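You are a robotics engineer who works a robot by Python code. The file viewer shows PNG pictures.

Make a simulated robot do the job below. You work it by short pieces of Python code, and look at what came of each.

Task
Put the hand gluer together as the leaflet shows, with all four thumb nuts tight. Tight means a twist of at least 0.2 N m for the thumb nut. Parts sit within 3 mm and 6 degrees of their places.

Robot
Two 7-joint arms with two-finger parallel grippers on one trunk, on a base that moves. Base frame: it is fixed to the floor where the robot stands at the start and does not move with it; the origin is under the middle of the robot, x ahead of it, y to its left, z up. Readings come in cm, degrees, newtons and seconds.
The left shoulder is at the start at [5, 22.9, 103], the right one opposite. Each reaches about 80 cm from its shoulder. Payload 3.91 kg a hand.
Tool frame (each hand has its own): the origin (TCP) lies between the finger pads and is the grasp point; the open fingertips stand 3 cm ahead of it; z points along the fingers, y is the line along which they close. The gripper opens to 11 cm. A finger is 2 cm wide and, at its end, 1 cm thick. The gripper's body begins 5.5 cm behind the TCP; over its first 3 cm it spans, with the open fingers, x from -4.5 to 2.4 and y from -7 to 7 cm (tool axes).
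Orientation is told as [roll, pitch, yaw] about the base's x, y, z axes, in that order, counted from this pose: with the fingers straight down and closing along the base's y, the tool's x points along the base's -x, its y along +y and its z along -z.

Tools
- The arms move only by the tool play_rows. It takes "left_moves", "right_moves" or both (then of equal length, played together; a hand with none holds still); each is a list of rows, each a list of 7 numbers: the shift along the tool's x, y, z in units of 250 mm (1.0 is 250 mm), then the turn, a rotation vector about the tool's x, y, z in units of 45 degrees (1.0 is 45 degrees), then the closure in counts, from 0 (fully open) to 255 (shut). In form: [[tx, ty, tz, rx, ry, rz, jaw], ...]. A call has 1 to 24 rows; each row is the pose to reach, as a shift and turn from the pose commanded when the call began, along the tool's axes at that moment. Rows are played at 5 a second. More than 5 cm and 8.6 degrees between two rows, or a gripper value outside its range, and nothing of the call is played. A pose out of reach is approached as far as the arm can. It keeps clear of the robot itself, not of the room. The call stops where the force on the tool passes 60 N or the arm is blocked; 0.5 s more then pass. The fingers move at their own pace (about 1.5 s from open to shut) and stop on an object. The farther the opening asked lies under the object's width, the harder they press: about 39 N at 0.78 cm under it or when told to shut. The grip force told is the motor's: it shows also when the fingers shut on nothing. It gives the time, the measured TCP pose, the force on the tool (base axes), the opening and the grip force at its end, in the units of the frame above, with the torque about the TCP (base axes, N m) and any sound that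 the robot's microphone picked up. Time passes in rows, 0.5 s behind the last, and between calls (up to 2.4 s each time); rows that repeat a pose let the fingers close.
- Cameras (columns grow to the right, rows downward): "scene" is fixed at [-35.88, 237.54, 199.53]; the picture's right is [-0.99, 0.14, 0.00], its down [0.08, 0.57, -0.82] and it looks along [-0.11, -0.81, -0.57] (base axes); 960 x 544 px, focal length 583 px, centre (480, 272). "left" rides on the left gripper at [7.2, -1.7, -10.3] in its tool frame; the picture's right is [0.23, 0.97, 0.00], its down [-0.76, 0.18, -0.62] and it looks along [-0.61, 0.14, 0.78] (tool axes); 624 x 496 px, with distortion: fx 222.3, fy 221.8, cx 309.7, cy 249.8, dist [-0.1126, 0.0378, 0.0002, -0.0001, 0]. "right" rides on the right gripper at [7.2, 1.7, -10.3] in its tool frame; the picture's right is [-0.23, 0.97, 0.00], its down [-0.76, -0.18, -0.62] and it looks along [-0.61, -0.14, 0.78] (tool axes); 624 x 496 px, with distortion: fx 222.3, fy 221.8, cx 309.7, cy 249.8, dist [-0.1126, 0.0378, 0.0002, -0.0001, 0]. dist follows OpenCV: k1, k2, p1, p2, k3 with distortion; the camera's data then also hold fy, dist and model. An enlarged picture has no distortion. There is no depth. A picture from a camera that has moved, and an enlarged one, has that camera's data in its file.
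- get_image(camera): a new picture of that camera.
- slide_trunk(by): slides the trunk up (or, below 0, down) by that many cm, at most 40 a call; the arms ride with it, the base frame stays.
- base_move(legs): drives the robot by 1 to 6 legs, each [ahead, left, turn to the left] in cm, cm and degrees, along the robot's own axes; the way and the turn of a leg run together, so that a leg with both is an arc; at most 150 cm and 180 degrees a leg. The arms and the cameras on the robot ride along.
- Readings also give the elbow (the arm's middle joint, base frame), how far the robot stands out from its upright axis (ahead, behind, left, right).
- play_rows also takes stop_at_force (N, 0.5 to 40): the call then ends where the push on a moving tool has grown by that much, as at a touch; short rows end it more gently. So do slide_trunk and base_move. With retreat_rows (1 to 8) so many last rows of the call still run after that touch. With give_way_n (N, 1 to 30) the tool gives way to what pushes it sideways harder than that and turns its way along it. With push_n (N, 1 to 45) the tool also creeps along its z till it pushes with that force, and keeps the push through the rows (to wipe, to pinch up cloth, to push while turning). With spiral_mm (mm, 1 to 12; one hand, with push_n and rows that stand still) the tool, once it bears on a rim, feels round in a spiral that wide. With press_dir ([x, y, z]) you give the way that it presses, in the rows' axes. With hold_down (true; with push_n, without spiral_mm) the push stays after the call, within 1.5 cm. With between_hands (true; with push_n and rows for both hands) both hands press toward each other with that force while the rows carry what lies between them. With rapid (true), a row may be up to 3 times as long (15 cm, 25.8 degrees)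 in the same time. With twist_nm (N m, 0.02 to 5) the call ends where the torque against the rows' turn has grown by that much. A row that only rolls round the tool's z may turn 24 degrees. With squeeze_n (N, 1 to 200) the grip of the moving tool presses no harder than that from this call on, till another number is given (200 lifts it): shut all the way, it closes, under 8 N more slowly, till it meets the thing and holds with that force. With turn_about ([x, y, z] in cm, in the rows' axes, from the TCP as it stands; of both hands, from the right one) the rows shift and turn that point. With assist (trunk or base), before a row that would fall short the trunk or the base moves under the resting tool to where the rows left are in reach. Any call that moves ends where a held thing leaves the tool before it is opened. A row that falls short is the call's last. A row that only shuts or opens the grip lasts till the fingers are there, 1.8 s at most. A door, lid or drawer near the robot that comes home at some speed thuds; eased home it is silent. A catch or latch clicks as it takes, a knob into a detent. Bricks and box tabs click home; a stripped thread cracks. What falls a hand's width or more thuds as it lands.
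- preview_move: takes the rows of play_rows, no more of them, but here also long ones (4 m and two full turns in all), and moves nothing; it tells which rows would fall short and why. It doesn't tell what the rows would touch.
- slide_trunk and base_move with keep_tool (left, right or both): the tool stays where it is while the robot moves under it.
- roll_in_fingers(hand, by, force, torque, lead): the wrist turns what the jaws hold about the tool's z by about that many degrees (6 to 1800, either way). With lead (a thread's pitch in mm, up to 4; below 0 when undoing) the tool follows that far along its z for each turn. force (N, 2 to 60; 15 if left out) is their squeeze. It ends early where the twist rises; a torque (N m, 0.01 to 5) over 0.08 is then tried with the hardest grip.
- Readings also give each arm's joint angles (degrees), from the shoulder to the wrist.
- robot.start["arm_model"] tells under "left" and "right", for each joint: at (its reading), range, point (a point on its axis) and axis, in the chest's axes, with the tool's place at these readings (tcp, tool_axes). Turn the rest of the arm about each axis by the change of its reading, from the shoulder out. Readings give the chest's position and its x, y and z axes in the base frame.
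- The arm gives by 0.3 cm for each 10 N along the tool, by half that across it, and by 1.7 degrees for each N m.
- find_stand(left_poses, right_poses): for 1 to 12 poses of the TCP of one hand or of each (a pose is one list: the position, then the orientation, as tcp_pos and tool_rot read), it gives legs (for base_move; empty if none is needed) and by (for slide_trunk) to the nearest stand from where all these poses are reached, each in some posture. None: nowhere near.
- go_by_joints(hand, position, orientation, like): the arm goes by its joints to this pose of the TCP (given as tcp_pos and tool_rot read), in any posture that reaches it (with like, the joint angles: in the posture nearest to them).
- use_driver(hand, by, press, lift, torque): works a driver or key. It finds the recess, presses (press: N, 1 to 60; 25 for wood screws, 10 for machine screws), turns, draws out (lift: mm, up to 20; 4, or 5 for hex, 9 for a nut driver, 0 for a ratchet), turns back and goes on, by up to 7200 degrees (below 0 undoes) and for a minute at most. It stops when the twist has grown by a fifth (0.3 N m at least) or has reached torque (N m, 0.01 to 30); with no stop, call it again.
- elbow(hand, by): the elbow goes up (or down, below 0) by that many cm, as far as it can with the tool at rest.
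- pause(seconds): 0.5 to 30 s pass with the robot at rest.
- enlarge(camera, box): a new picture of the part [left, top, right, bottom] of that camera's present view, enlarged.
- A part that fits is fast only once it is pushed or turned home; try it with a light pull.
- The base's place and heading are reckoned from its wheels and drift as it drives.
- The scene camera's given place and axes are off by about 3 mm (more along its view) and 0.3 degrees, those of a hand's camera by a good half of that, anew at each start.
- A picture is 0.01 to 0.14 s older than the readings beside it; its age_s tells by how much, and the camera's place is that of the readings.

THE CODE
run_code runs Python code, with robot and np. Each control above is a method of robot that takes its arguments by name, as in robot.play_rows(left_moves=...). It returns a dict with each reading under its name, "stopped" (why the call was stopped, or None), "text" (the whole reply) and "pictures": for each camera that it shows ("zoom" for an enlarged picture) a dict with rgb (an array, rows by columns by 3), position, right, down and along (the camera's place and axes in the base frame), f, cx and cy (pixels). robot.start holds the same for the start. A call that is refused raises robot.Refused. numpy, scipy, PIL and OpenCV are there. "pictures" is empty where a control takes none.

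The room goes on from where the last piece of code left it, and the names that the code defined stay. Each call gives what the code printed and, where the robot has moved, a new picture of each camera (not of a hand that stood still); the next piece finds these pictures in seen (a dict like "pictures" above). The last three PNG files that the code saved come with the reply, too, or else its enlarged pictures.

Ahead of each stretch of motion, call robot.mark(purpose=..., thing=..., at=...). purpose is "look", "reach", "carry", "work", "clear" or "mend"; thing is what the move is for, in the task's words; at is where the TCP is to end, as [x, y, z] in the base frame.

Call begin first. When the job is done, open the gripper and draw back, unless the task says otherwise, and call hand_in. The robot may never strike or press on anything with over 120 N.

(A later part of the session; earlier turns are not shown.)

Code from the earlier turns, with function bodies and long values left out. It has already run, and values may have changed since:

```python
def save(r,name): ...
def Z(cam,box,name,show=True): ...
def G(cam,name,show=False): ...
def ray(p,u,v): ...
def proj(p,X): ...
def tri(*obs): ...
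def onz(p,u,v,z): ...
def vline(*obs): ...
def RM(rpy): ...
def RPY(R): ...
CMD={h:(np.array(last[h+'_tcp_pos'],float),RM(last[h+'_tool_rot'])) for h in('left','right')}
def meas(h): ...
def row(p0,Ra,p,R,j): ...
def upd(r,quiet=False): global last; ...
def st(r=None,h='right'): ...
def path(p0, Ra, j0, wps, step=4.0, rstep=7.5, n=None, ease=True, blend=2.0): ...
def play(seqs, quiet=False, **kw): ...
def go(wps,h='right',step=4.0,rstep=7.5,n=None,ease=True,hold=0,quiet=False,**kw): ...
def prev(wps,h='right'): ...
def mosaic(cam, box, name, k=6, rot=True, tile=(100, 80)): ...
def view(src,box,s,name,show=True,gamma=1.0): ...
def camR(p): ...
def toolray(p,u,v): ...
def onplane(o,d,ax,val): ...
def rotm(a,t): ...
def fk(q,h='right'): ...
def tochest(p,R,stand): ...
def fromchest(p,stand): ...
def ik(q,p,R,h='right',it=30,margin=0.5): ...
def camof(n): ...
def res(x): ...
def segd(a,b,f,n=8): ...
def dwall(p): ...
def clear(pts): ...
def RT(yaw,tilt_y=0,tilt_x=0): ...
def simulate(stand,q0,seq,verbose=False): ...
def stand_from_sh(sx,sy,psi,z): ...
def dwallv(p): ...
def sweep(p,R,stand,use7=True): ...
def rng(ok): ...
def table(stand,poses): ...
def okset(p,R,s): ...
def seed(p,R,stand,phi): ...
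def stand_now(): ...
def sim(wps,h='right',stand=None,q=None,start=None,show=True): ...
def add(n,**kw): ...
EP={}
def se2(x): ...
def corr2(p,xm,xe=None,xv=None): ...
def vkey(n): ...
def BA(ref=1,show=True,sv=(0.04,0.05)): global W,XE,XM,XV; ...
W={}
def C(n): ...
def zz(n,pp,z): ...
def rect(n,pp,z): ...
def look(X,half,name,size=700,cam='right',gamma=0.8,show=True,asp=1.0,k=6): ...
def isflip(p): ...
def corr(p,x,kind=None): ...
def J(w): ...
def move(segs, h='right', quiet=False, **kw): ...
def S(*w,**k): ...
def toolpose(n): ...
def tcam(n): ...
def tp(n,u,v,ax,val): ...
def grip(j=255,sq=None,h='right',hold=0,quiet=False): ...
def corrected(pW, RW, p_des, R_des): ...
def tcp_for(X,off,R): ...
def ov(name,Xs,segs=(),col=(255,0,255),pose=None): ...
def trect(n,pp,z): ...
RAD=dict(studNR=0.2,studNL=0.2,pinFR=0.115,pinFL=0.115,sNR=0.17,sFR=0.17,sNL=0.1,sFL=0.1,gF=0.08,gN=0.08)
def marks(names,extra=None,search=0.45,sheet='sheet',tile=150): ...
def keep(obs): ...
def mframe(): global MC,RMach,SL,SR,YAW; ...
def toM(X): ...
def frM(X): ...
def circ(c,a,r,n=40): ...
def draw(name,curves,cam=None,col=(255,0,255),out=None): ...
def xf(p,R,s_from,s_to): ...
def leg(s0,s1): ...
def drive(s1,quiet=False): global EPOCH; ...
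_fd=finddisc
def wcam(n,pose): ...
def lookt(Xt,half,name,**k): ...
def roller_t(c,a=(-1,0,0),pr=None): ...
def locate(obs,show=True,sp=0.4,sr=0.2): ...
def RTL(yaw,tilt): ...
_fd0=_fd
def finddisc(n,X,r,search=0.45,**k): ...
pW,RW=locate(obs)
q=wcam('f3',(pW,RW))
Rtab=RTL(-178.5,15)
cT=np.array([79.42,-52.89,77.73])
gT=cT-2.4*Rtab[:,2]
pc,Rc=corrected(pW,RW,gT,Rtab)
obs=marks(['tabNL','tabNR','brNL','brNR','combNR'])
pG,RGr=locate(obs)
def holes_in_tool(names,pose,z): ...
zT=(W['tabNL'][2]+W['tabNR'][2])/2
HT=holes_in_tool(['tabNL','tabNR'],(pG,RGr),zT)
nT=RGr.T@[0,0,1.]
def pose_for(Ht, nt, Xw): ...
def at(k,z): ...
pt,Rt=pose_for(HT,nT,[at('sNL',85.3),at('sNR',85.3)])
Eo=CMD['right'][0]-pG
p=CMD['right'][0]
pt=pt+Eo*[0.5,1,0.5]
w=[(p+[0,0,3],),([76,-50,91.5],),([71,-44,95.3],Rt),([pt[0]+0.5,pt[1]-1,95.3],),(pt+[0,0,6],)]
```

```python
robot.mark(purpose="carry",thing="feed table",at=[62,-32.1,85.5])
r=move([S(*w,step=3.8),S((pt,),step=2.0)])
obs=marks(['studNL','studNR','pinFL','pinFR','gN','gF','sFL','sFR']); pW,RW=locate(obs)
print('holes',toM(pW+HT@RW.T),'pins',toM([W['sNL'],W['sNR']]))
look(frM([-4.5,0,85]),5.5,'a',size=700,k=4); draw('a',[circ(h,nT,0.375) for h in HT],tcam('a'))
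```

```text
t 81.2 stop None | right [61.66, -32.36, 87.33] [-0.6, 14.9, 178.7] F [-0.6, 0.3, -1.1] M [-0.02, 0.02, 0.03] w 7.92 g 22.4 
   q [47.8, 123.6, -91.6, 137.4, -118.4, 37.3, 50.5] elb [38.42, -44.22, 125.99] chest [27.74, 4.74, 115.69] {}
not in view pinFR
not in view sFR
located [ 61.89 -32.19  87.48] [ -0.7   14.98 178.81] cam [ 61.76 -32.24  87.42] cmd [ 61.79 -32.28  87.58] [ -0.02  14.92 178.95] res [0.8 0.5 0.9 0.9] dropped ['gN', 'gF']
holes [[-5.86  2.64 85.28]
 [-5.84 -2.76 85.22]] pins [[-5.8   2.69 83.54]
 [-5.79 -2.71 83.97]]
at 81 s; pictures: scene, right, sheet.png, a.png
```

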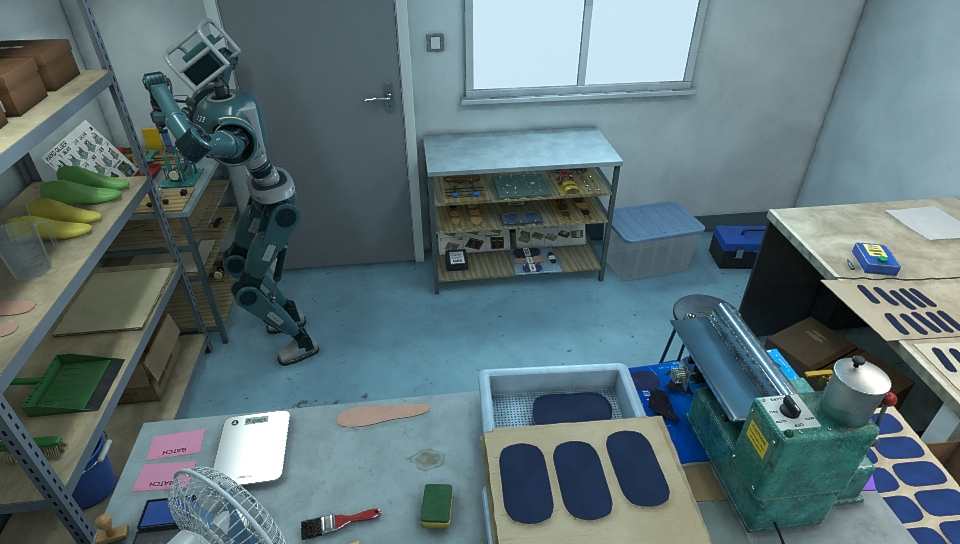

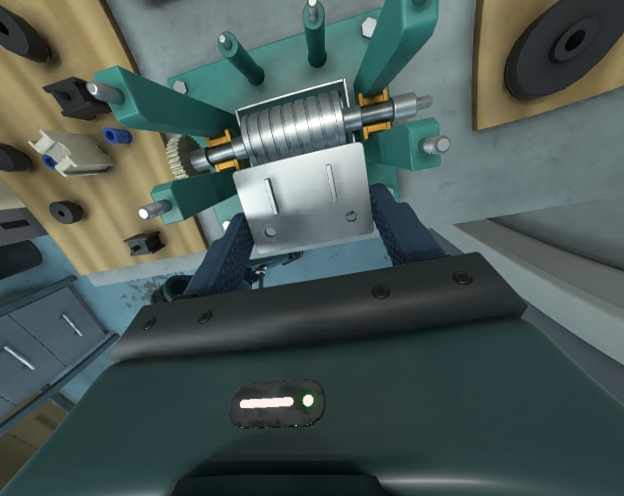

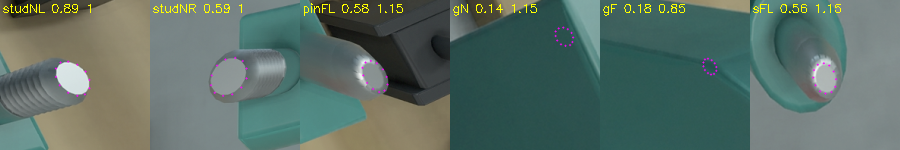

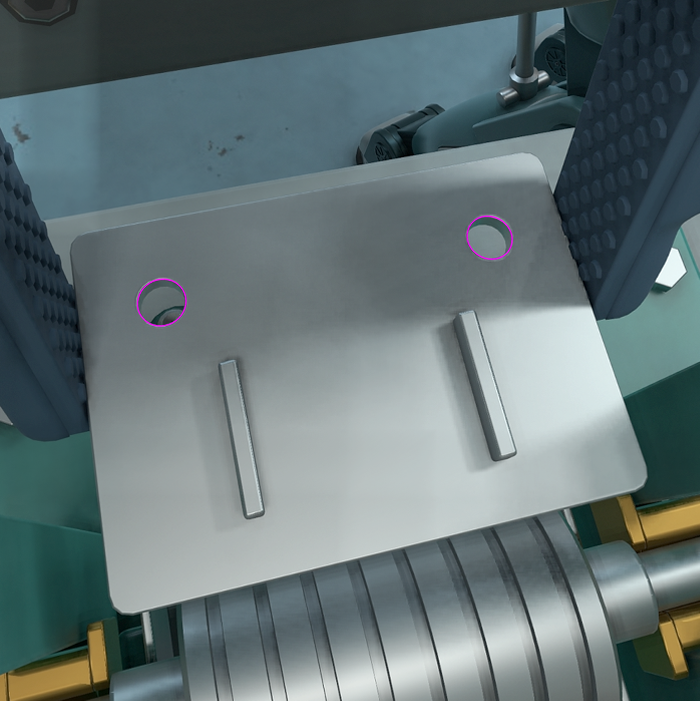

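```python
keep([o for o in obs if o[1] in('studNL','studNR','pinFL','sFL')])
pd,Rd_=pose_for(HT,nT,[at('sNL',84.6),at('sNR',84.6)]); pc,Rc=corrected(pW,RW,pd,Rd_)
r=move([S((pc,Rc),n=1,hold=1),S((pc+[0,0,-1.8],),step=0.25,ease=False)],stop_at_force=5)
obs=marks(['studNL','studNR','pinFL','sFL','sNL','sNR']); pW,RW=locate(obs)
print('holes',toM(pW+HT@RW.T))
look(frM([-4.5,0,83]),5.5,'a',size=700,k=4)
```

```text
t 83.9 stop stopped in row 10 (right hand): the force on the tool changed by as much as was asked; the commanded pose now lies on the row's line, as far along as the tool got | right [61.74, -32.16, 85.35] [0.1, 15.1, 179.0] F [0.4, 0.4, 0.2] M [0.07, 0.01, 0.02] w 7.92 g 22.5 
   q [49.0, 119.8, -95.9, 135.9, -126.1, 37.4, 56.0] elb [39.54, -44.85, 124.39] chest [27.73, 4.74, 115.69] {}
not in view pinFL
located [ 61.99 -32.14  85.36] [  0.32  15.17 179.18] cam [ 61.92 -32.18  85.31] cmd [ 61.74 -32.16  85.35] [  0.1  15.1 179. ] res [0.5 0.1 0.5 1.7 0.5] dropped []
holes [[-5.75  2.66 83.12]
 [-5.73 -2.75 83.15]]
at 84 s; pictures: scene, right, sheet.png, a.png
```

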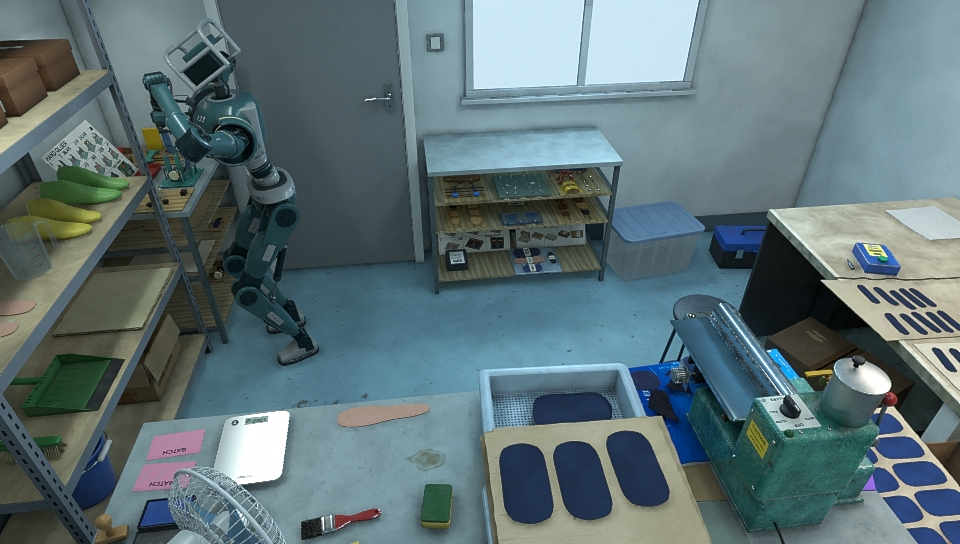

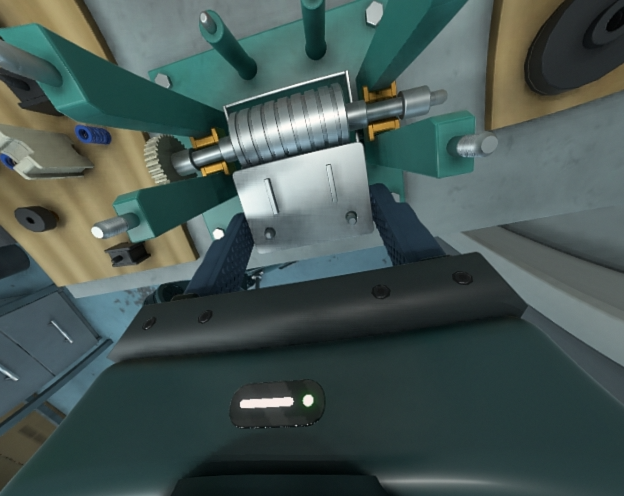

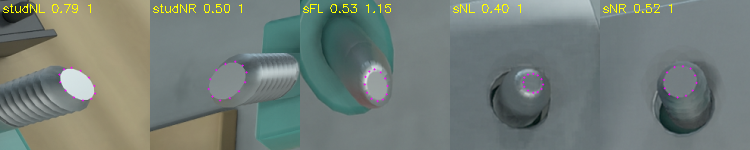

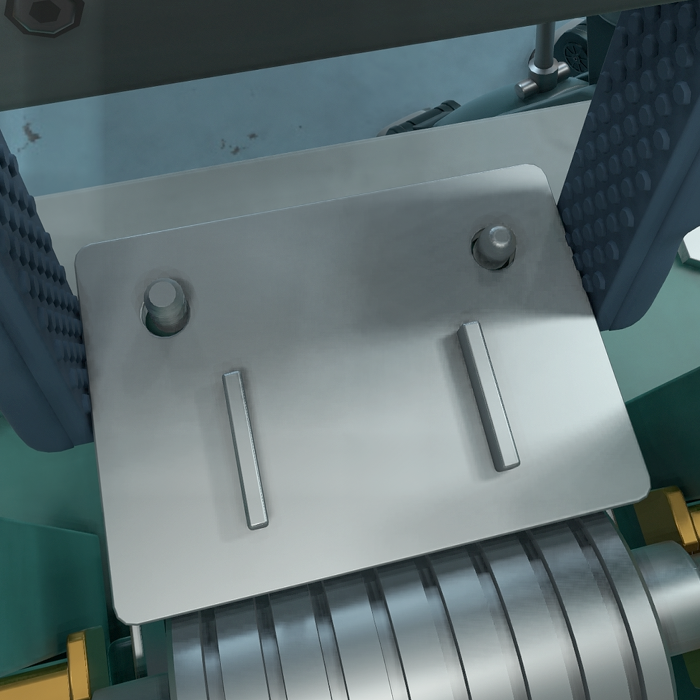

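```python
robot.mark(purpose="clear",thing="feed table",at=[62,-32,95])
Eo=CMD['right'][0]-pW
r=move([S(jaw=J(8.7))],quiet=True)
Rcb=RTL(-178.5,24); cC=np.array([79.62,-63.77,77.72]); gC=cC-2.5*Rcb[:,2]; print(gC)
p=CMD['right'][0]; pre=gC+Eo+[0,1.5,6]
w=[(p+[0,0,8.5],),(p+[2,-2,10],),([70,-46,95],RTL(-179,20)),(pre,Rcb),(gC+Eo,)]
sim(w); prev(w)
s=stand_now(); q=sim(w[:-1],show=False); sim([(gC+Eo,)],q=q,stand=(s[0],s[1],s[2],s[3]-4),start=(pre-[0,0,4],Rcb))
look(frM([-4.5,0,83]),5.5,'a',size=500,k=4)
```

```text
[ 78.6 -63.8  80. ]
  sim clear   5.6 err  0.0 [  46.  134.  -78.  141. -100.   41.   39.] [ 35. -42. 130.]
  sim clear   7.6 err  0.0 [ 46. 134. -75. 136. -91.  43.  30.] [ 35. -42. 130.]
  sim clear   5.6 err  0.0 [ 52. 126. -81. 108. -75.  43.  -1.] [ 37. -44. 126.]
  sim clear   4.0 err  0.0 [  69.   95. -108.   46.  -39.   47.  -50.] [ 50. -45. 115.]
  sim clear   2.9 err  0.0 [  51.   80. -121.   25.    2.   49.  -69.] [ 55. -42. 110.]
every row is in reach
  sim clear   2.9 err  0.0 [  66.   89. -117.   35.  -22.   48.  -60.] [ 52. -44. 110.]
at 84 s; pictures: scene, right, a.png
```

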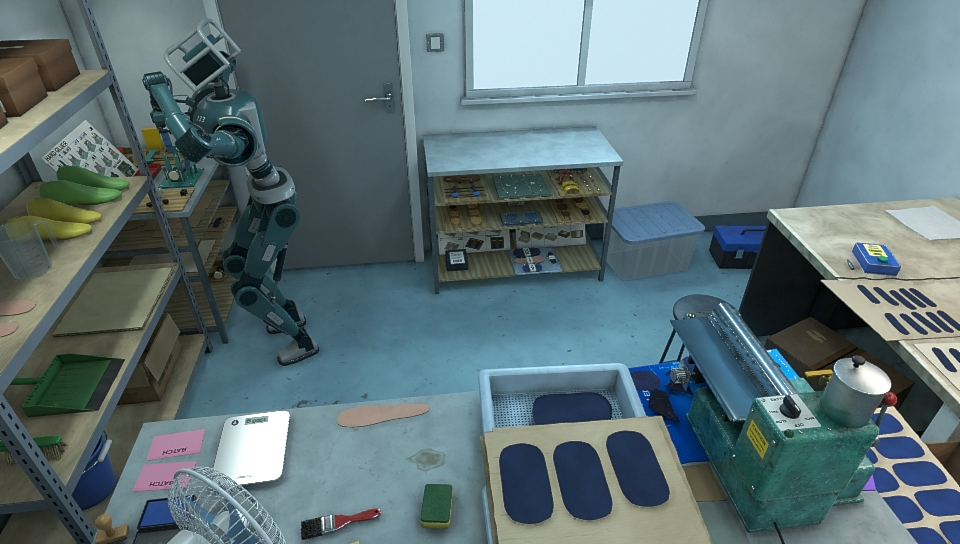

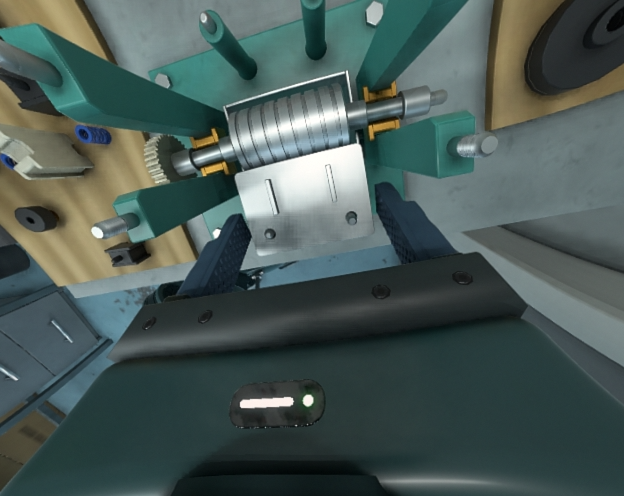

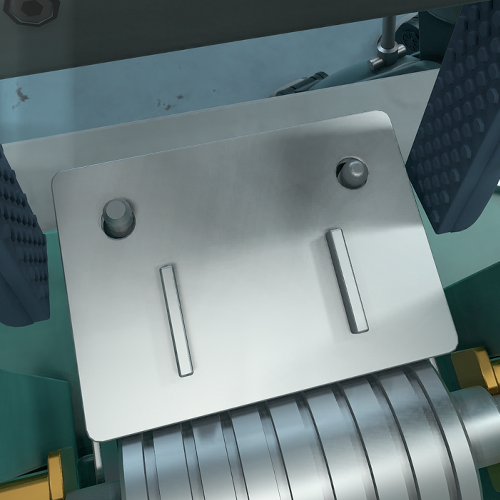

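```python
robot.mark(purpose="reach",thing="brass comb",at=list(gC))
pre=gC+Eo+[0,1.2,4.5]
r=move([S(w[0],w[1],w[2],(pre+[-0.5,2,2],Rcb),(pre,),step=3.8)])
obs=marks(['combNL','combNR','brNL','brNR','brFR']); pW,RW=locate(obs)
look([81,-67,78],7,'a',size=800,k=4,gamma=0.6)
```

```text
t 87.7 stop None | right [78.23, -62.8, 84.55] [0.0, 23.9, -178.8] F [-0.4, 0.7, -0.6] M [-0.01, 0.01, -0.02] w 8.71 g 0.1 
   q [65.5, 92.3, -110.6, 42.6, -31.3, 45.8, -54.0] elb [50.71, -44.18, 114.71] chest [27.74, 4.74, 115.69] {}
located [ 78.62 -62.69  84.63] [  -0.01   23.96 -178.72] cam [ 78.38 -62.95  84.63] cmd [ 78.35 -62.62  84.5 ] [   0.    24.  -178.5] res [0.5 0.3 0.6 0.5 0.5] dropped []
at 88 s; pictures: scene, right, sheet.png, a.png
```

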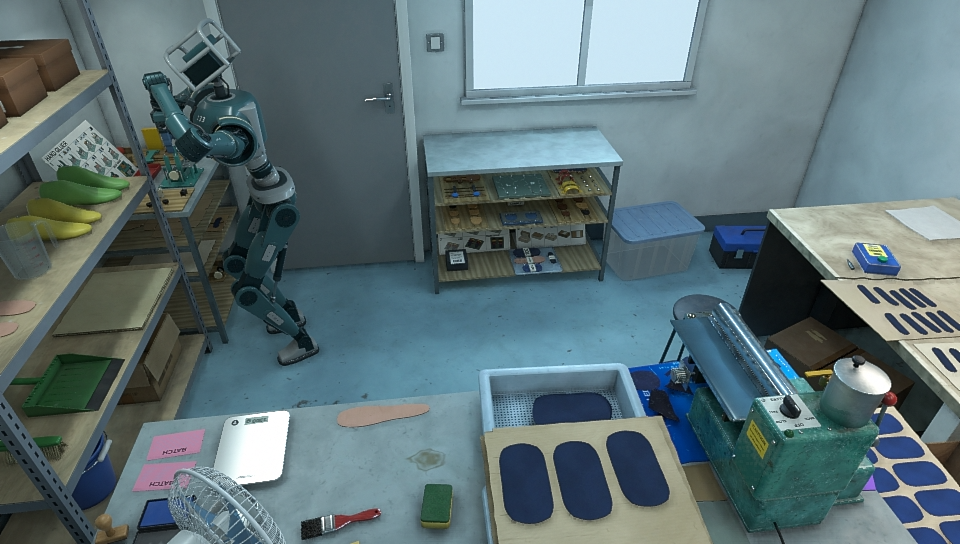

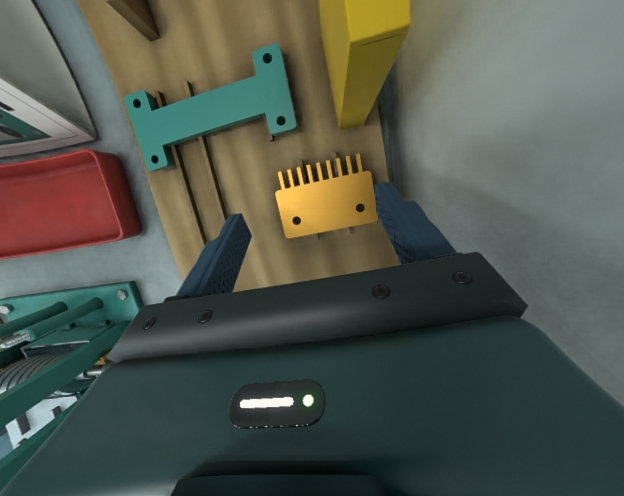

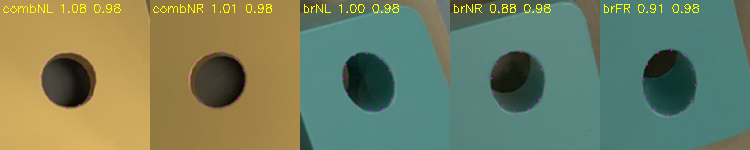

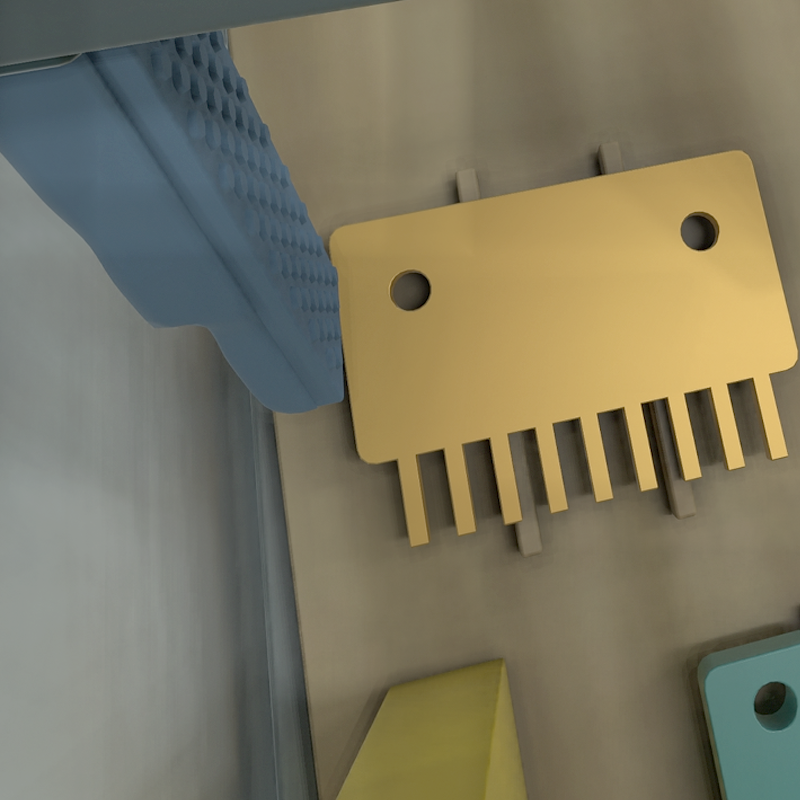

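```python
q=wcam('a',(pW,RW)); print(onz(q,275,430,76.7),onz(q,262,600,76),[onz(q,u,v,77.92) for u,v in((328,230),(748,148),(800,367),(358,466))])
keep(obs)
pc,Rc=corrected(pW,RW,gC,Rcb)
r=move([S((pc+[0,0,2.2],Rc),n=2,ease=False),S((pc,),n=4,ease=False)],stop_at_force=6)
obs=marks(['combNL','combNR','brNL','brNR','brFR']); pG,RGr=locate(obs); print(gC)
```

```text
[ 81.04 -69.36  76.7 ] [ 83.96 -70.04  76.  ] [array([ 77.74, -67.8 ,  77.92]), array([ 77.53, -59.82,  77.92]), array([ 81.71, -59.74,  77.92]), array([ 81.88, -67.74,  77.92])]
t 90.4 stop stopped in row 6 (right hand): the force on the tool changed by as much as was asked; the commanded pose now lies on the row's line, as far along as the tool got | right [78.33, -63.73, 80.13] [0.0, 23.9, -178.4] F [0.8, 1.0, 0.9] M [0.02, 0.0, -0.02] w 8.71 g 0.0 
   q [48.9, 80.3, -115.7, 25.1, -1.5, 49.0, -68.4] elb [54.76, -42.17, 110.34] chest [27.74, 4.75, 115.68] {}
located [ 78.72 -63.74  80.18] [   0.02   24.02 -178.28] cam [ 78.38 -63.88  80.14] cmd [ 78.33 -63.73  80.13] [   0.    23.9 -178.4] res [0.5 0.4 0.4 0.9 0.5] dropped []
[ 78.6 -63.8  80. ]
at 90 s; pictures: scene, right, sheet.png
```

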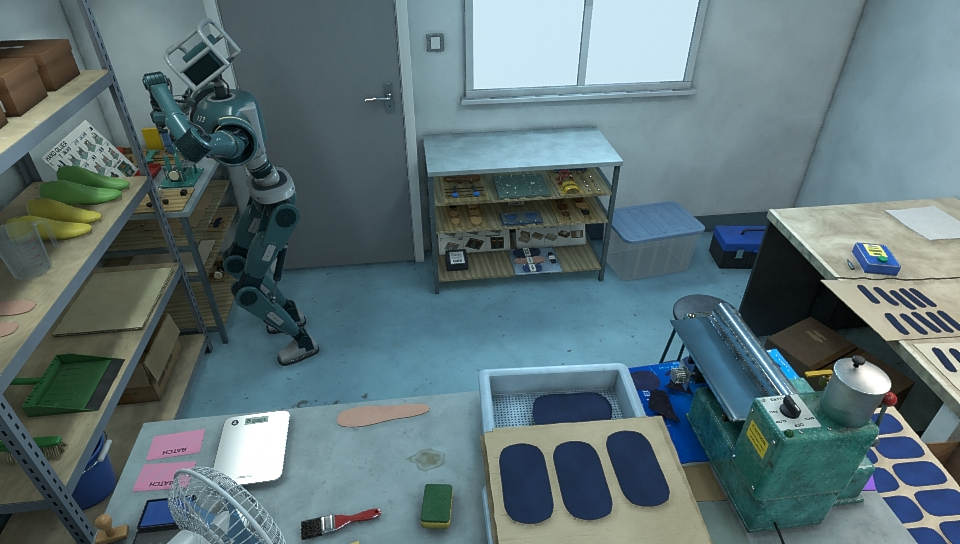

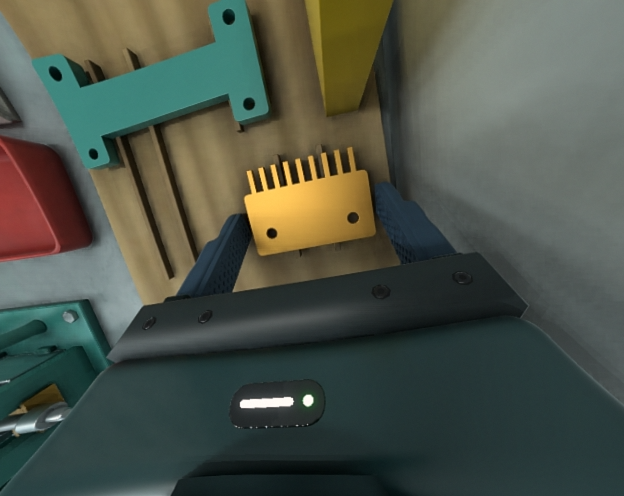

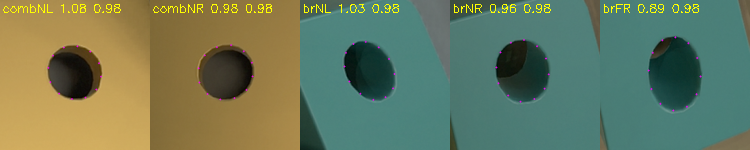

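```python
grip(255,25)
HC=holes_in_tool(['combNL','combNR'],(pG,RGr),77.92); nC=RGr.T@[0,0,1.]
pt,Rt=pose_for(HC,nC,[at('sFR',85.4),at('sFL',85.4)]); Eo=CMD['right'][0]-pG; print(pt,RPY(Rt),Eo)
p,Rn=CMD['right']; pt=pt+np.array([-0.2,-0.05,0]); Rz=lambda a: rotm([0,0,1],np.radians(a))
w=[(p+[0,0.2,3],),([77.5,-58,89],),([77,-48,94],Rz(45)@Rn),([77.5,-38,95.5],Rz(115)@Rn),([pt[0]+1.5,pt[1],95.3],Rt),(pt+[0.3,0,5],)]
q=sim(w+[(pt,),(pt-[0,0,2.3],)])
```

```text
t 91.2 stop None | right [78.3, -63.78, 80.15] [0.0, 24.0, -178.4] F [-0.3, 0.7, 2.5] M [0.02, 0.01, -0.01] w 7.96 g 22.8 
   q [48.5, 80.1, -115.6, 24.7, -1.1, 49.2, -68.6] elb [54.76, -42.17, 110.34] chest [27.72, 4.77, 115.69] {}
[[-0.64 -2.73  2.19]
 [-0.66  2.68  2.19]] spacing 5.4168362395414436
[ 73.87 -32.26  87.66] [ 0.02 24.02 -0.92] [-0.39  0.01 -0.05]
  sim clear   3.2 err  0.0 [  63.   88. -116.   35.  -19.   47.  -61.] [ 53. -43. 113.]
  sim clear   4.1 err  0.0 [ 68. 105. -97.  67. -59.  45. -32.] [ 45. -46. 118.]
  sim clear   3.9 err  0.0 [ 73. 108. -89.  78. -60.  65. -65.] [ 43. -46. 118.]
  sim clear   3.9 err  0.0 [  76.   93.  -83.   76.  -66.   94. -114.] [ 51. -44. 116.]
  sim clear   6.7 err  0.0 [  77.   85.  -82.   89.  -81.  107. -154.] [ 55. -43. 115.]
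  sim clear   8.7 err  0.0 [  75.   87.  -84.   92.  -81.  102. -154.] [ 54. -43. 115.]
  sim clear   8.9 err  0.0 [  70.   85.  -88.   90.  -82.   94. -156.] [ 55. -43. 114.]
  sim clear   9.9 err  0.0 [  68.   83.  -89.   88.  -82.   91. -156.] [ 55. -42. 114.]
at 91 s; pictures: scene, right, sheet.png
```

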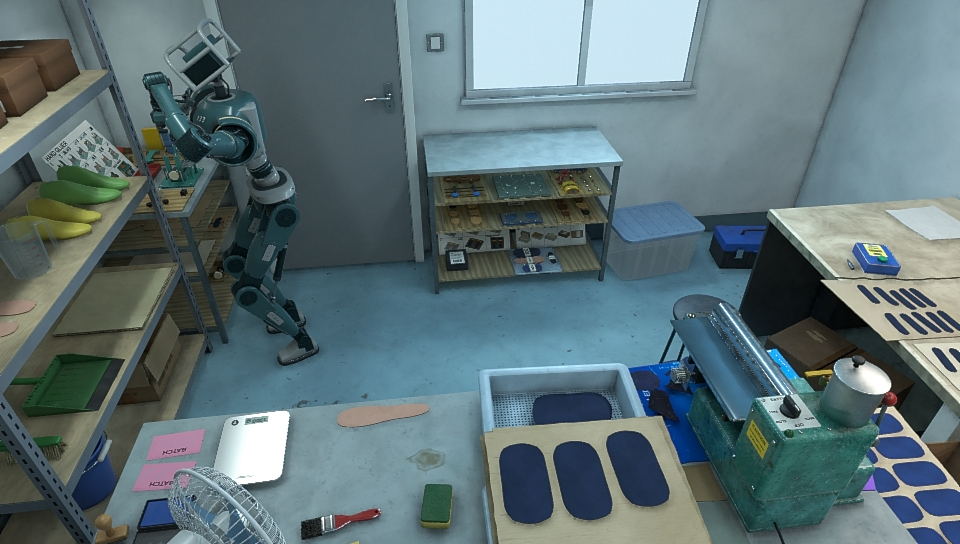

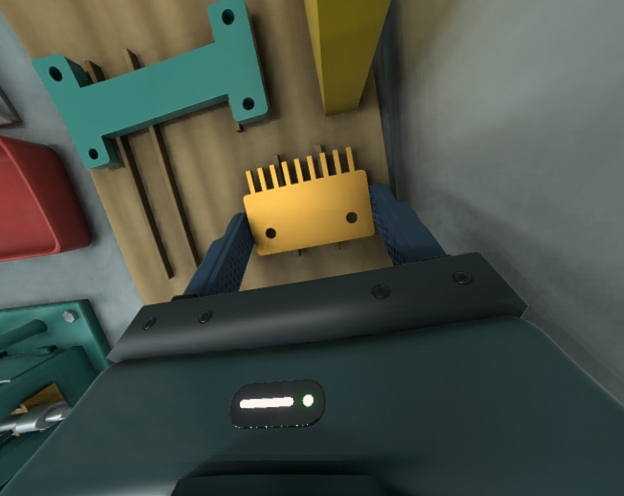

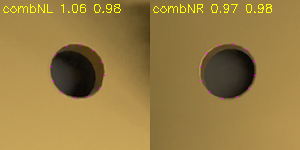

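```python
robot.mark(purpose="carry",thing="brass comb",at=[73.9,-32.3,85.4])
r=move([S(*w,step=3.8,rstep=8.3),S((pt,),step=2.0)])
obs=marks(['studNL','studNR','pinFL','pinFR','gN','gF','sNL','sNR']); pW,RW=locate(obs)
print('holes',toM(pW+HC@RW.T),'pins',toM([W['sFR'],W['sFL']]))
look(frM([4,0,85]),5.5,'a',size=700,k=4); draw('a',[circ(h,nC,0.375) for h in HC],tcam('a'))
```

```text
t 98.2 stop None | right [73.7, -32.57, 87.52] [0.0, 23.9, -1.2] F [-0.2, -0.5, -1.2] M [-0.01, -0.01, 0.02] w 7.95 g 23.2 
   q [60.2, 84.7, -77.2, 89.7, -82.5, 94.8, -155.4] elb [54.81, -42.85, 113.5] chest [27.75, 4.73, 115.68] {}
not in view studNL
located [ 73.82 -32.27  87.62] [-0.07 23.93 -0.91] cam [ 73.7  -32.44  87.71] cmd [ 73.67 -32.31  87.66] [ 0.02 24.02 -0.92] res [0.4 0.4 0.8 1.5 0.8 0.6 0.7] dropped []
holes [[ 5.75 -2.71 85.36]
 [ 5.75  2.71 85.35]] pins [[ 5.8  -2.7  83.95]
 [ 5.8   2.71 83.54]]
at 98 s; pictures: scene, right, sheet.png, a.png
```

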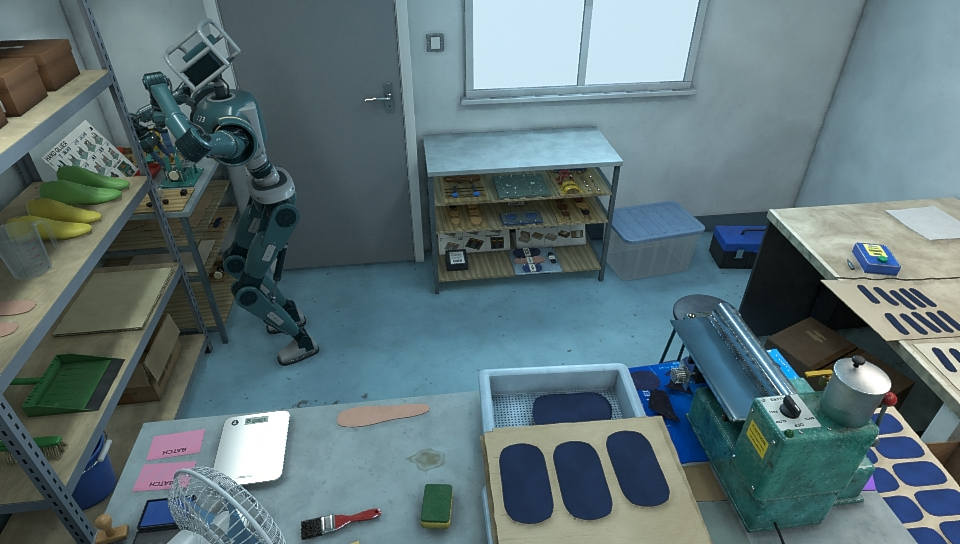

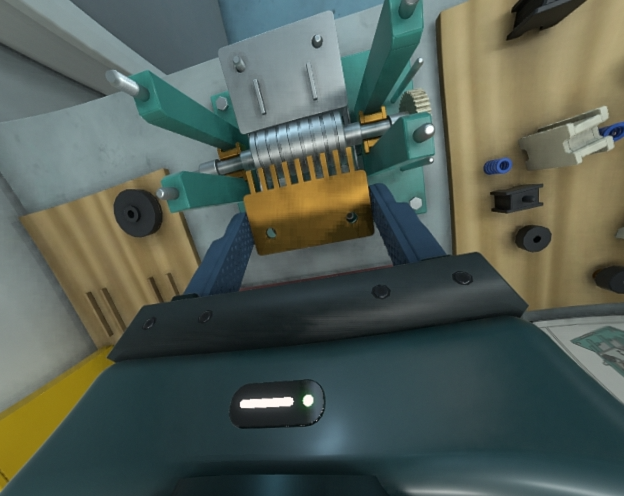

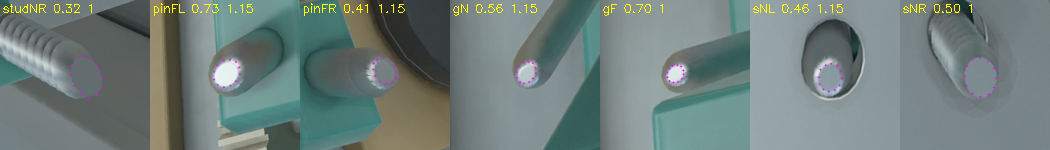

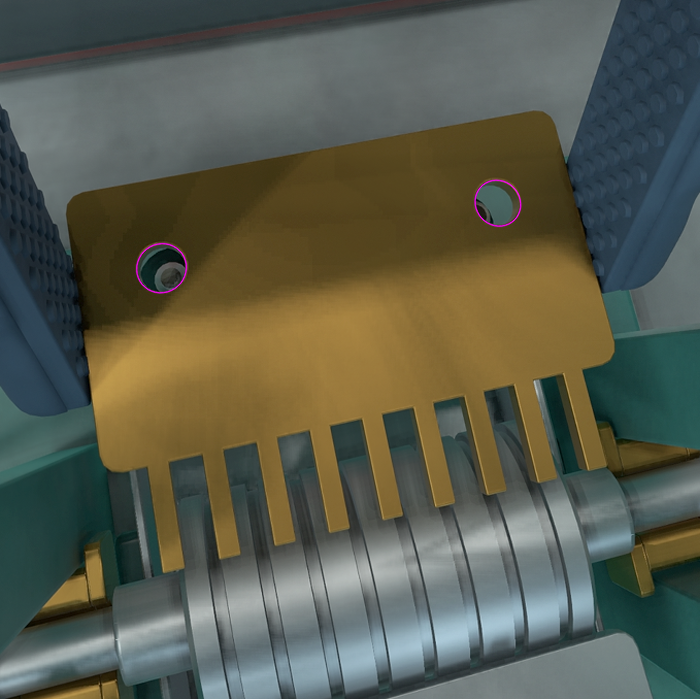

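```python
pd,Rd_=pose_for(HC,nC,[at('sFR',84.6),at('sFL',84.6)]); pc,Rc=corrected(pW,RW,pd,Rd_)
r=move([S((pc,Rc),n=1,hold=1),S((pc+[0,0,-1.75],),step=0.25,ease=False)],stop_at_force=5)
obs=marks(['pinFR','pinFL','sFL','sFR','sNL','sNR']); pW,RW=locate(obs)
print('holes',toM(pW+HC@RW.T))
look(frM([4,0,83]),5.5,'a',size=700,k=4)
```

```text
t 100.4 stop None | right [73.68, -32.27, 85.34] [0.0, 23.9, -1.3] F [0.4, -0.8, 2.1] M [0.04, 0.03, 0.0] w 7.95 g 23.0 
   q [58.0, 83.2, -78.3, 88.0, -83.0, 91.6, -156.1] elb [55.09, -41.99, 113.31] chest [27.71, 4.76, 115.69] {}
located [ 73.81 -32.21  85.37] [-0.08 24.01 -0.96] cam [ 73.7  -32.28  85.44] cmd [ 73.72 -32.31  85.16] [ 0.12 24.11 -0.94] res [0.6 0.6 0.3 1.1 0.5 1. ] dropped []
holes [[ 5.74 -2.65 83.11]
 [ 5.74  2.77 83.1 ]]
at 100 s; pictures: scene, right, sheet.png, a.png
```

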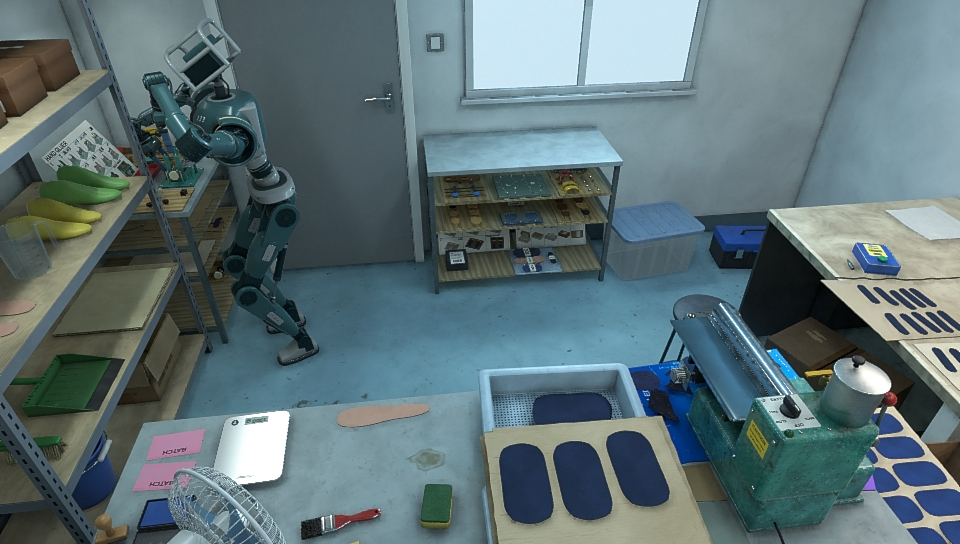

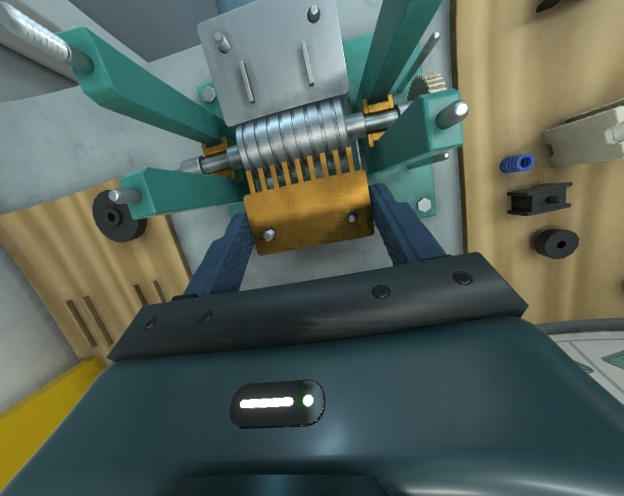

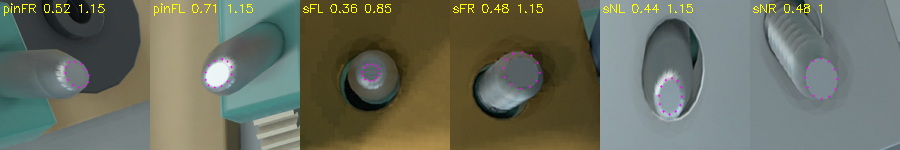

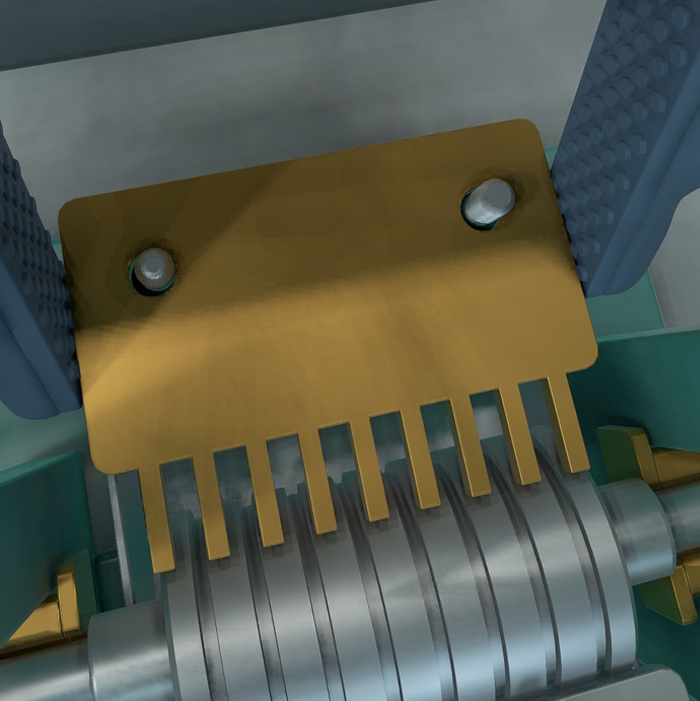

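```python
Eo=CMD['right'][0]-pW+[0,0,0.15]
robot.mark(purpose="clear",thing="brass comb",at=[75,-32,92])
r=move([S(jaw=J(8.7))],quiet=True)
print({k:W[k] for k in('nut1','nut2','nut3','nut4')})
q=C('l4')
for k,(u0,u1,v) in dict(nut1=(43,184,833),nut2=(114,236,537),nut3=(628,743,416),nut4=(415,512,168)).items(): print(k,np.linalg.norm(onz(q,u0,v,78.55)-onz(q,u1,v,78.55)))
p=CMD['right'][0]; Rn=RT(0); gN_=np.r_[W['nut3'][:2],80.6]; pre=gN_+Eo+[0,0,2.2]
w=[(p+[0.6,0,4],),(p+[4,1.5,6.5],RTL(0,19),J(8.7)),([80,-18,89],RTL(0,5),J(3.8)),(pre+[0,0,2],Rn),(pre,)]
sim(w)
robot.mark(purpose="reach",thing="thumb nut",at=list(gN_))
r=move([S(*w,step=3.5)])
RAD.update(nut1=0.3,nut2=0.3,nut3=0.3,nut4=0.3,sprL=0.36,sprR=0.36)
look(W['nut3'],3,'a',size=600,gamma=0.6)
```

```text
{'nut1': array([67.41, -4.42, 78.66]), 'nut2': array([73.46, -2.68, 78.67]), 'nut3': array([ 80.03, -12.1 ,  78.65]), 'nut4': array([85.75, -4.77, 78.63])}
nut1 2.612975697287175
nut2 2.5807382646058
nut3 2.5844277173732126
nut4 2.4924624741192654
  sim clear   9.4 err  0.0 [  62.   84.  -76.   89.  -82.   98. -155.] [ 55. -43. 114.]
  sim clear  10.1 err  0.0 [  65.   81.  -73.   87.  -85.  100. -155.] [ 56. -42. 113.]
  sim clear  11.6 err  0.0 [  65.   71.  -73.  100.  -95.   88. -133.] [ 60. -39. 111.]
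  sim clear  12.2 err  0.0 [  62.   64.  -76.  102. -104.   81. -123.] [ 62. -36. 109.]
  sim clear  12.2 err  0.0 [  60.   63.  -77.  100. -106.   79. -123.] [ 62. -36. 108.]
t 103.4 stop None | right [80.06, -12.35, 82.56] [-0.1, 0.1, -0.2] F [-0.5, 0.7, -0.1] M [-0.03, -0.01, -0.01] w 3.8 g 0.1 
   q [64.6, 63.2, -83.1, 99.7, -104.1, 76.6, -122.8] elb [62.61, -35.6, 109.26] chest [27.74, 4.74, 115.61] {}
at 103 s; pictures: scene, right, a.png
```

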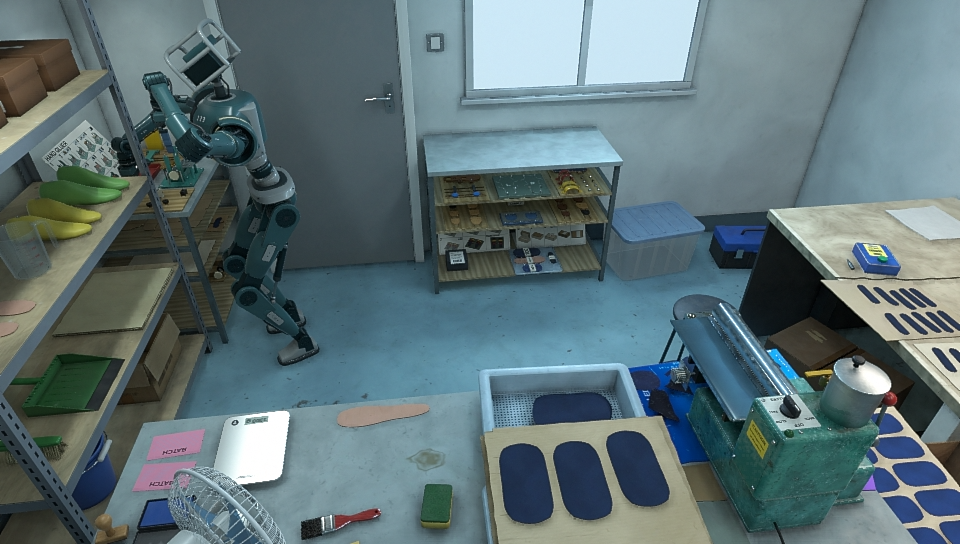

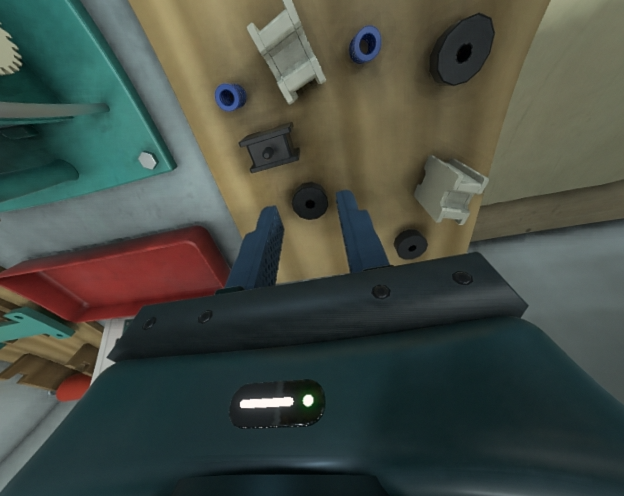

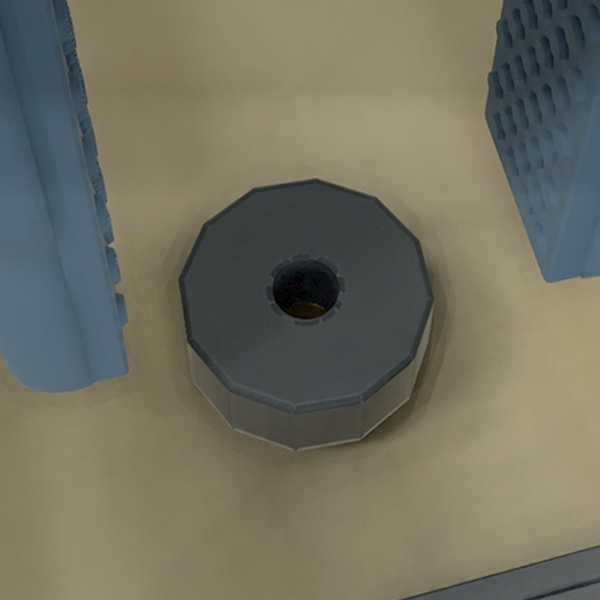

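```python
RAD.update(nut1=0.335,nut2=0.335,nut3=0.335,nut4=0.335,sprL=0.38,sprR=0.38)
obs=marks(['nut3','nut2','nut4','sprL','sprR']); pW,RW=locate(obs)
q=wcam('a',(pW,RW)); V=np.array([onz(q,u,v,78.6) for u,v in((317,179),(377,197),(419,241),(434,299),(414,359),(363,402),(296,412),(232,392),(189,342),(180,279),(204,223),(255,188))])[:,:2]
c=V.mean(0); a=np.degrees(np.arctan2(*(V-c).T[::-1])); print(c,np.linalg.norm(V-c,axis=1).mean(),(a%30).round(0), onz(q,306,288,78.65))
```

```text
located [ 79.98 -12.2   82.72] [-0.06  0.13  0.15] cam [ 80.03 -12.41  82.68] cmd [ 79.94 -12.2   82.74] [0. 0. 0.] res [0.3 0.6 0.9 1.9] dropped ['sprL']
[ 80.06 -12.11] 1.29645949337472 [12. 12. 13. 13. 12. 12. 13. 13. 13. 12. 12. 12.] [ 80.05 -12.11  78.65]
at 103 s; pictures: sheet.png
```

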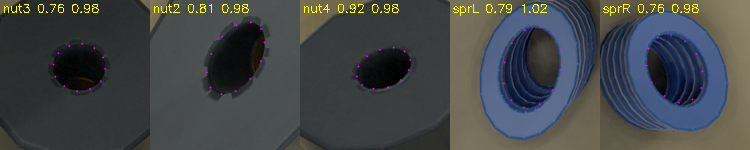

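```python
keep(obs)
def nut_in_tool(zt,name='a'):
    lookt([0,0,zt],2.2,name,size=480,gamma=0.6); q=tcam(name)
    s,c,ring,k=_fd0(name,[0,0,zt],0.335,0.5,cam=q,rs=(1.0,),interior=False); X=onplane(*ray(q,*c),2,zt)
    draw(name,[circ(X,[0,0,1],0.335),circ(X,[0,0,1],1.29)],q); print('nut in tool',X,round(s,2)); return X
gN_=np.array([c[0],c[1],80.6]); pc,Rc=corrected(pW,RW,gN_,RT(-2.6))
r=move([S((pc,Rc),n=3,ease=False,hold=1)],quiet=True)
obs=marks(['nut3','nut4','sprR']); pG,RGr=locate(obs)
grip(255,20)
NT=nut_in_tool(pG[2]-78.65)
```

```text
located [ 80.03 -12.08  80.52] [-0.11  0.15 -2.46] cam [ 79.89 -12.31  80.49] cmd [ 80.02 -12.12  80.62] [ 0.06 -0.13 -2.75] res [0.4 0.2 0.4] dropped []
t 105.3 stop None | right [80.0, -12.26, 80.52] [-0.1, 0.1, -2.7] F [0.4, 0.1, 1.1] M [0.01, -0.01, -0.01] w 2.51 g 17.8 
   q [62.5, 61.8, -83.7, 97.6, -105.5, 74.2, -120.5] elb [62.55, -35.42, 108.37] chest [27.74, 4.74, 115.6] {}
nut in tool [-0.02 -0.    1.87] 0.78
at 105 s; pictures: scene, right, sheet.png, a.png
```

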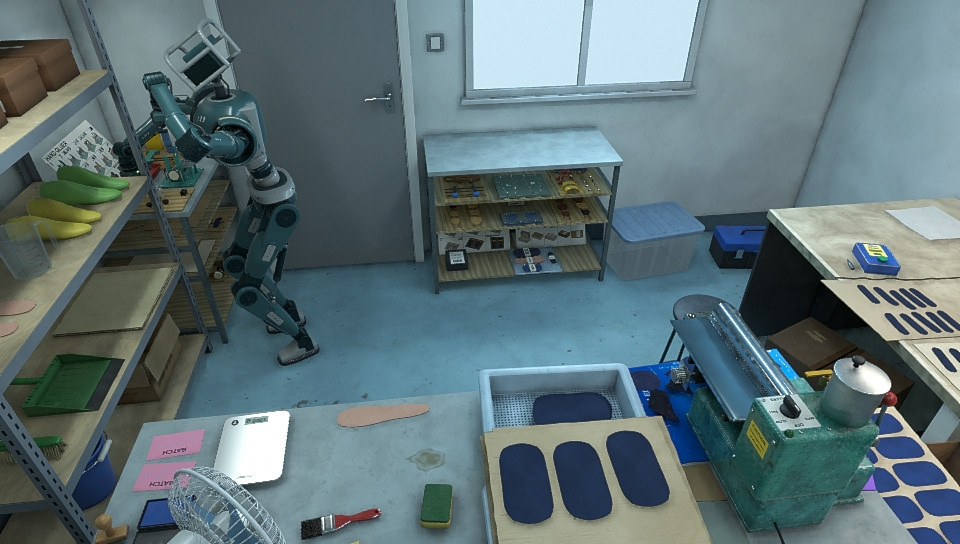

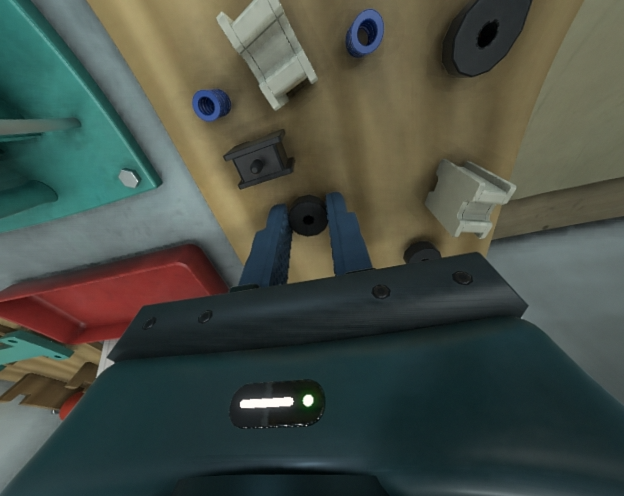

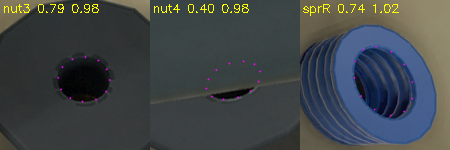

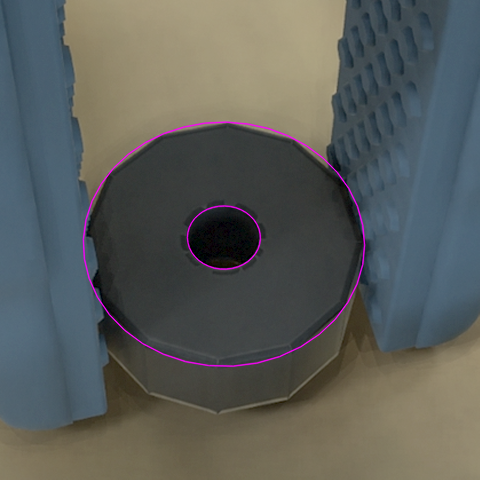

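```python
offN=np.array([NT[0],NT[1],pG[2]-76.7]); Rn=RT(-8); Eo=np.array([-0.1,-0.05,0.05])
pt=tcp_for(at('sFR',84.45),offN,Rn)+Eo; p=CMD['right'][0]
w=[(p+[0,0,3],),([78,-20,89.5],Rn),([pt[0]+1,pt[1]+3,90.3],),(pt+[0,0,1.2],)]
sim(w)
robot.mark(purpose="carry",thing="thumb nut for the comb",at=[73.5,-35,87.6])
r=move([S(*w,step=3.5),S((pt,),n=2,ease=False)])
obs=marks(['pinFR','pinFL','sFL','studNR','sNL','sNR']); pW,RW=locate(obs); print('nut',toM(pW+RW@offN),toM(W['sFR']))
look(at('sFR',84.5),3.0,'a',size=500,gamma=0.6)
```

```text
sim clear  12.1 err  0.0 [  65.   64.  -82.  101. -104.   78. -120.] [ 63. -36. 109.]
  sim clear  11.9 err  0.0 [  68.   79.  -79.  109.  -97.   82. -123.] [ 57. -41. 113.]
  sim clear   4.9 err  0.0 [  66.   98.  -81.  109.  -91.   75. -141.] [ 48. -45. 117.]
  sim clear   4.4 err  0.0 [  65.  102.  -83.  107.  -90.   72. -147.] [ 47. -45. 118.]
t 108.1 stop None | right [73.23, -35.0, 88.22] [0.0, 0.1, -7.8] F [-0.3, -0.5, 0.3] M [0.0, -0.01, -0.01] w 2.51 g 17.7 
   q [60.9, 101.2, -81.5, 106.5, -90.3, 69.2, -146.9] elb [47.3, -45.36, 118.29] chest [27.74, 4.74, 115.6] {}
not in view sNL
not in view sNR
located [ 73.43 -35.01  88.25] [ 0.15  0.19 -7.64] cam [ 73.27 -35.21  88.24] cmd [ 73.4  -35.03  88.32] [ 0.  0. -8.] res [2.4 0.1 1.1 1.1] dropped []
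nut [ 5.71 -2.72 84.43] [ 5.8  -2.7  83.95]
at 108 s; pictures: scene, right, sheet.png, a.png
```

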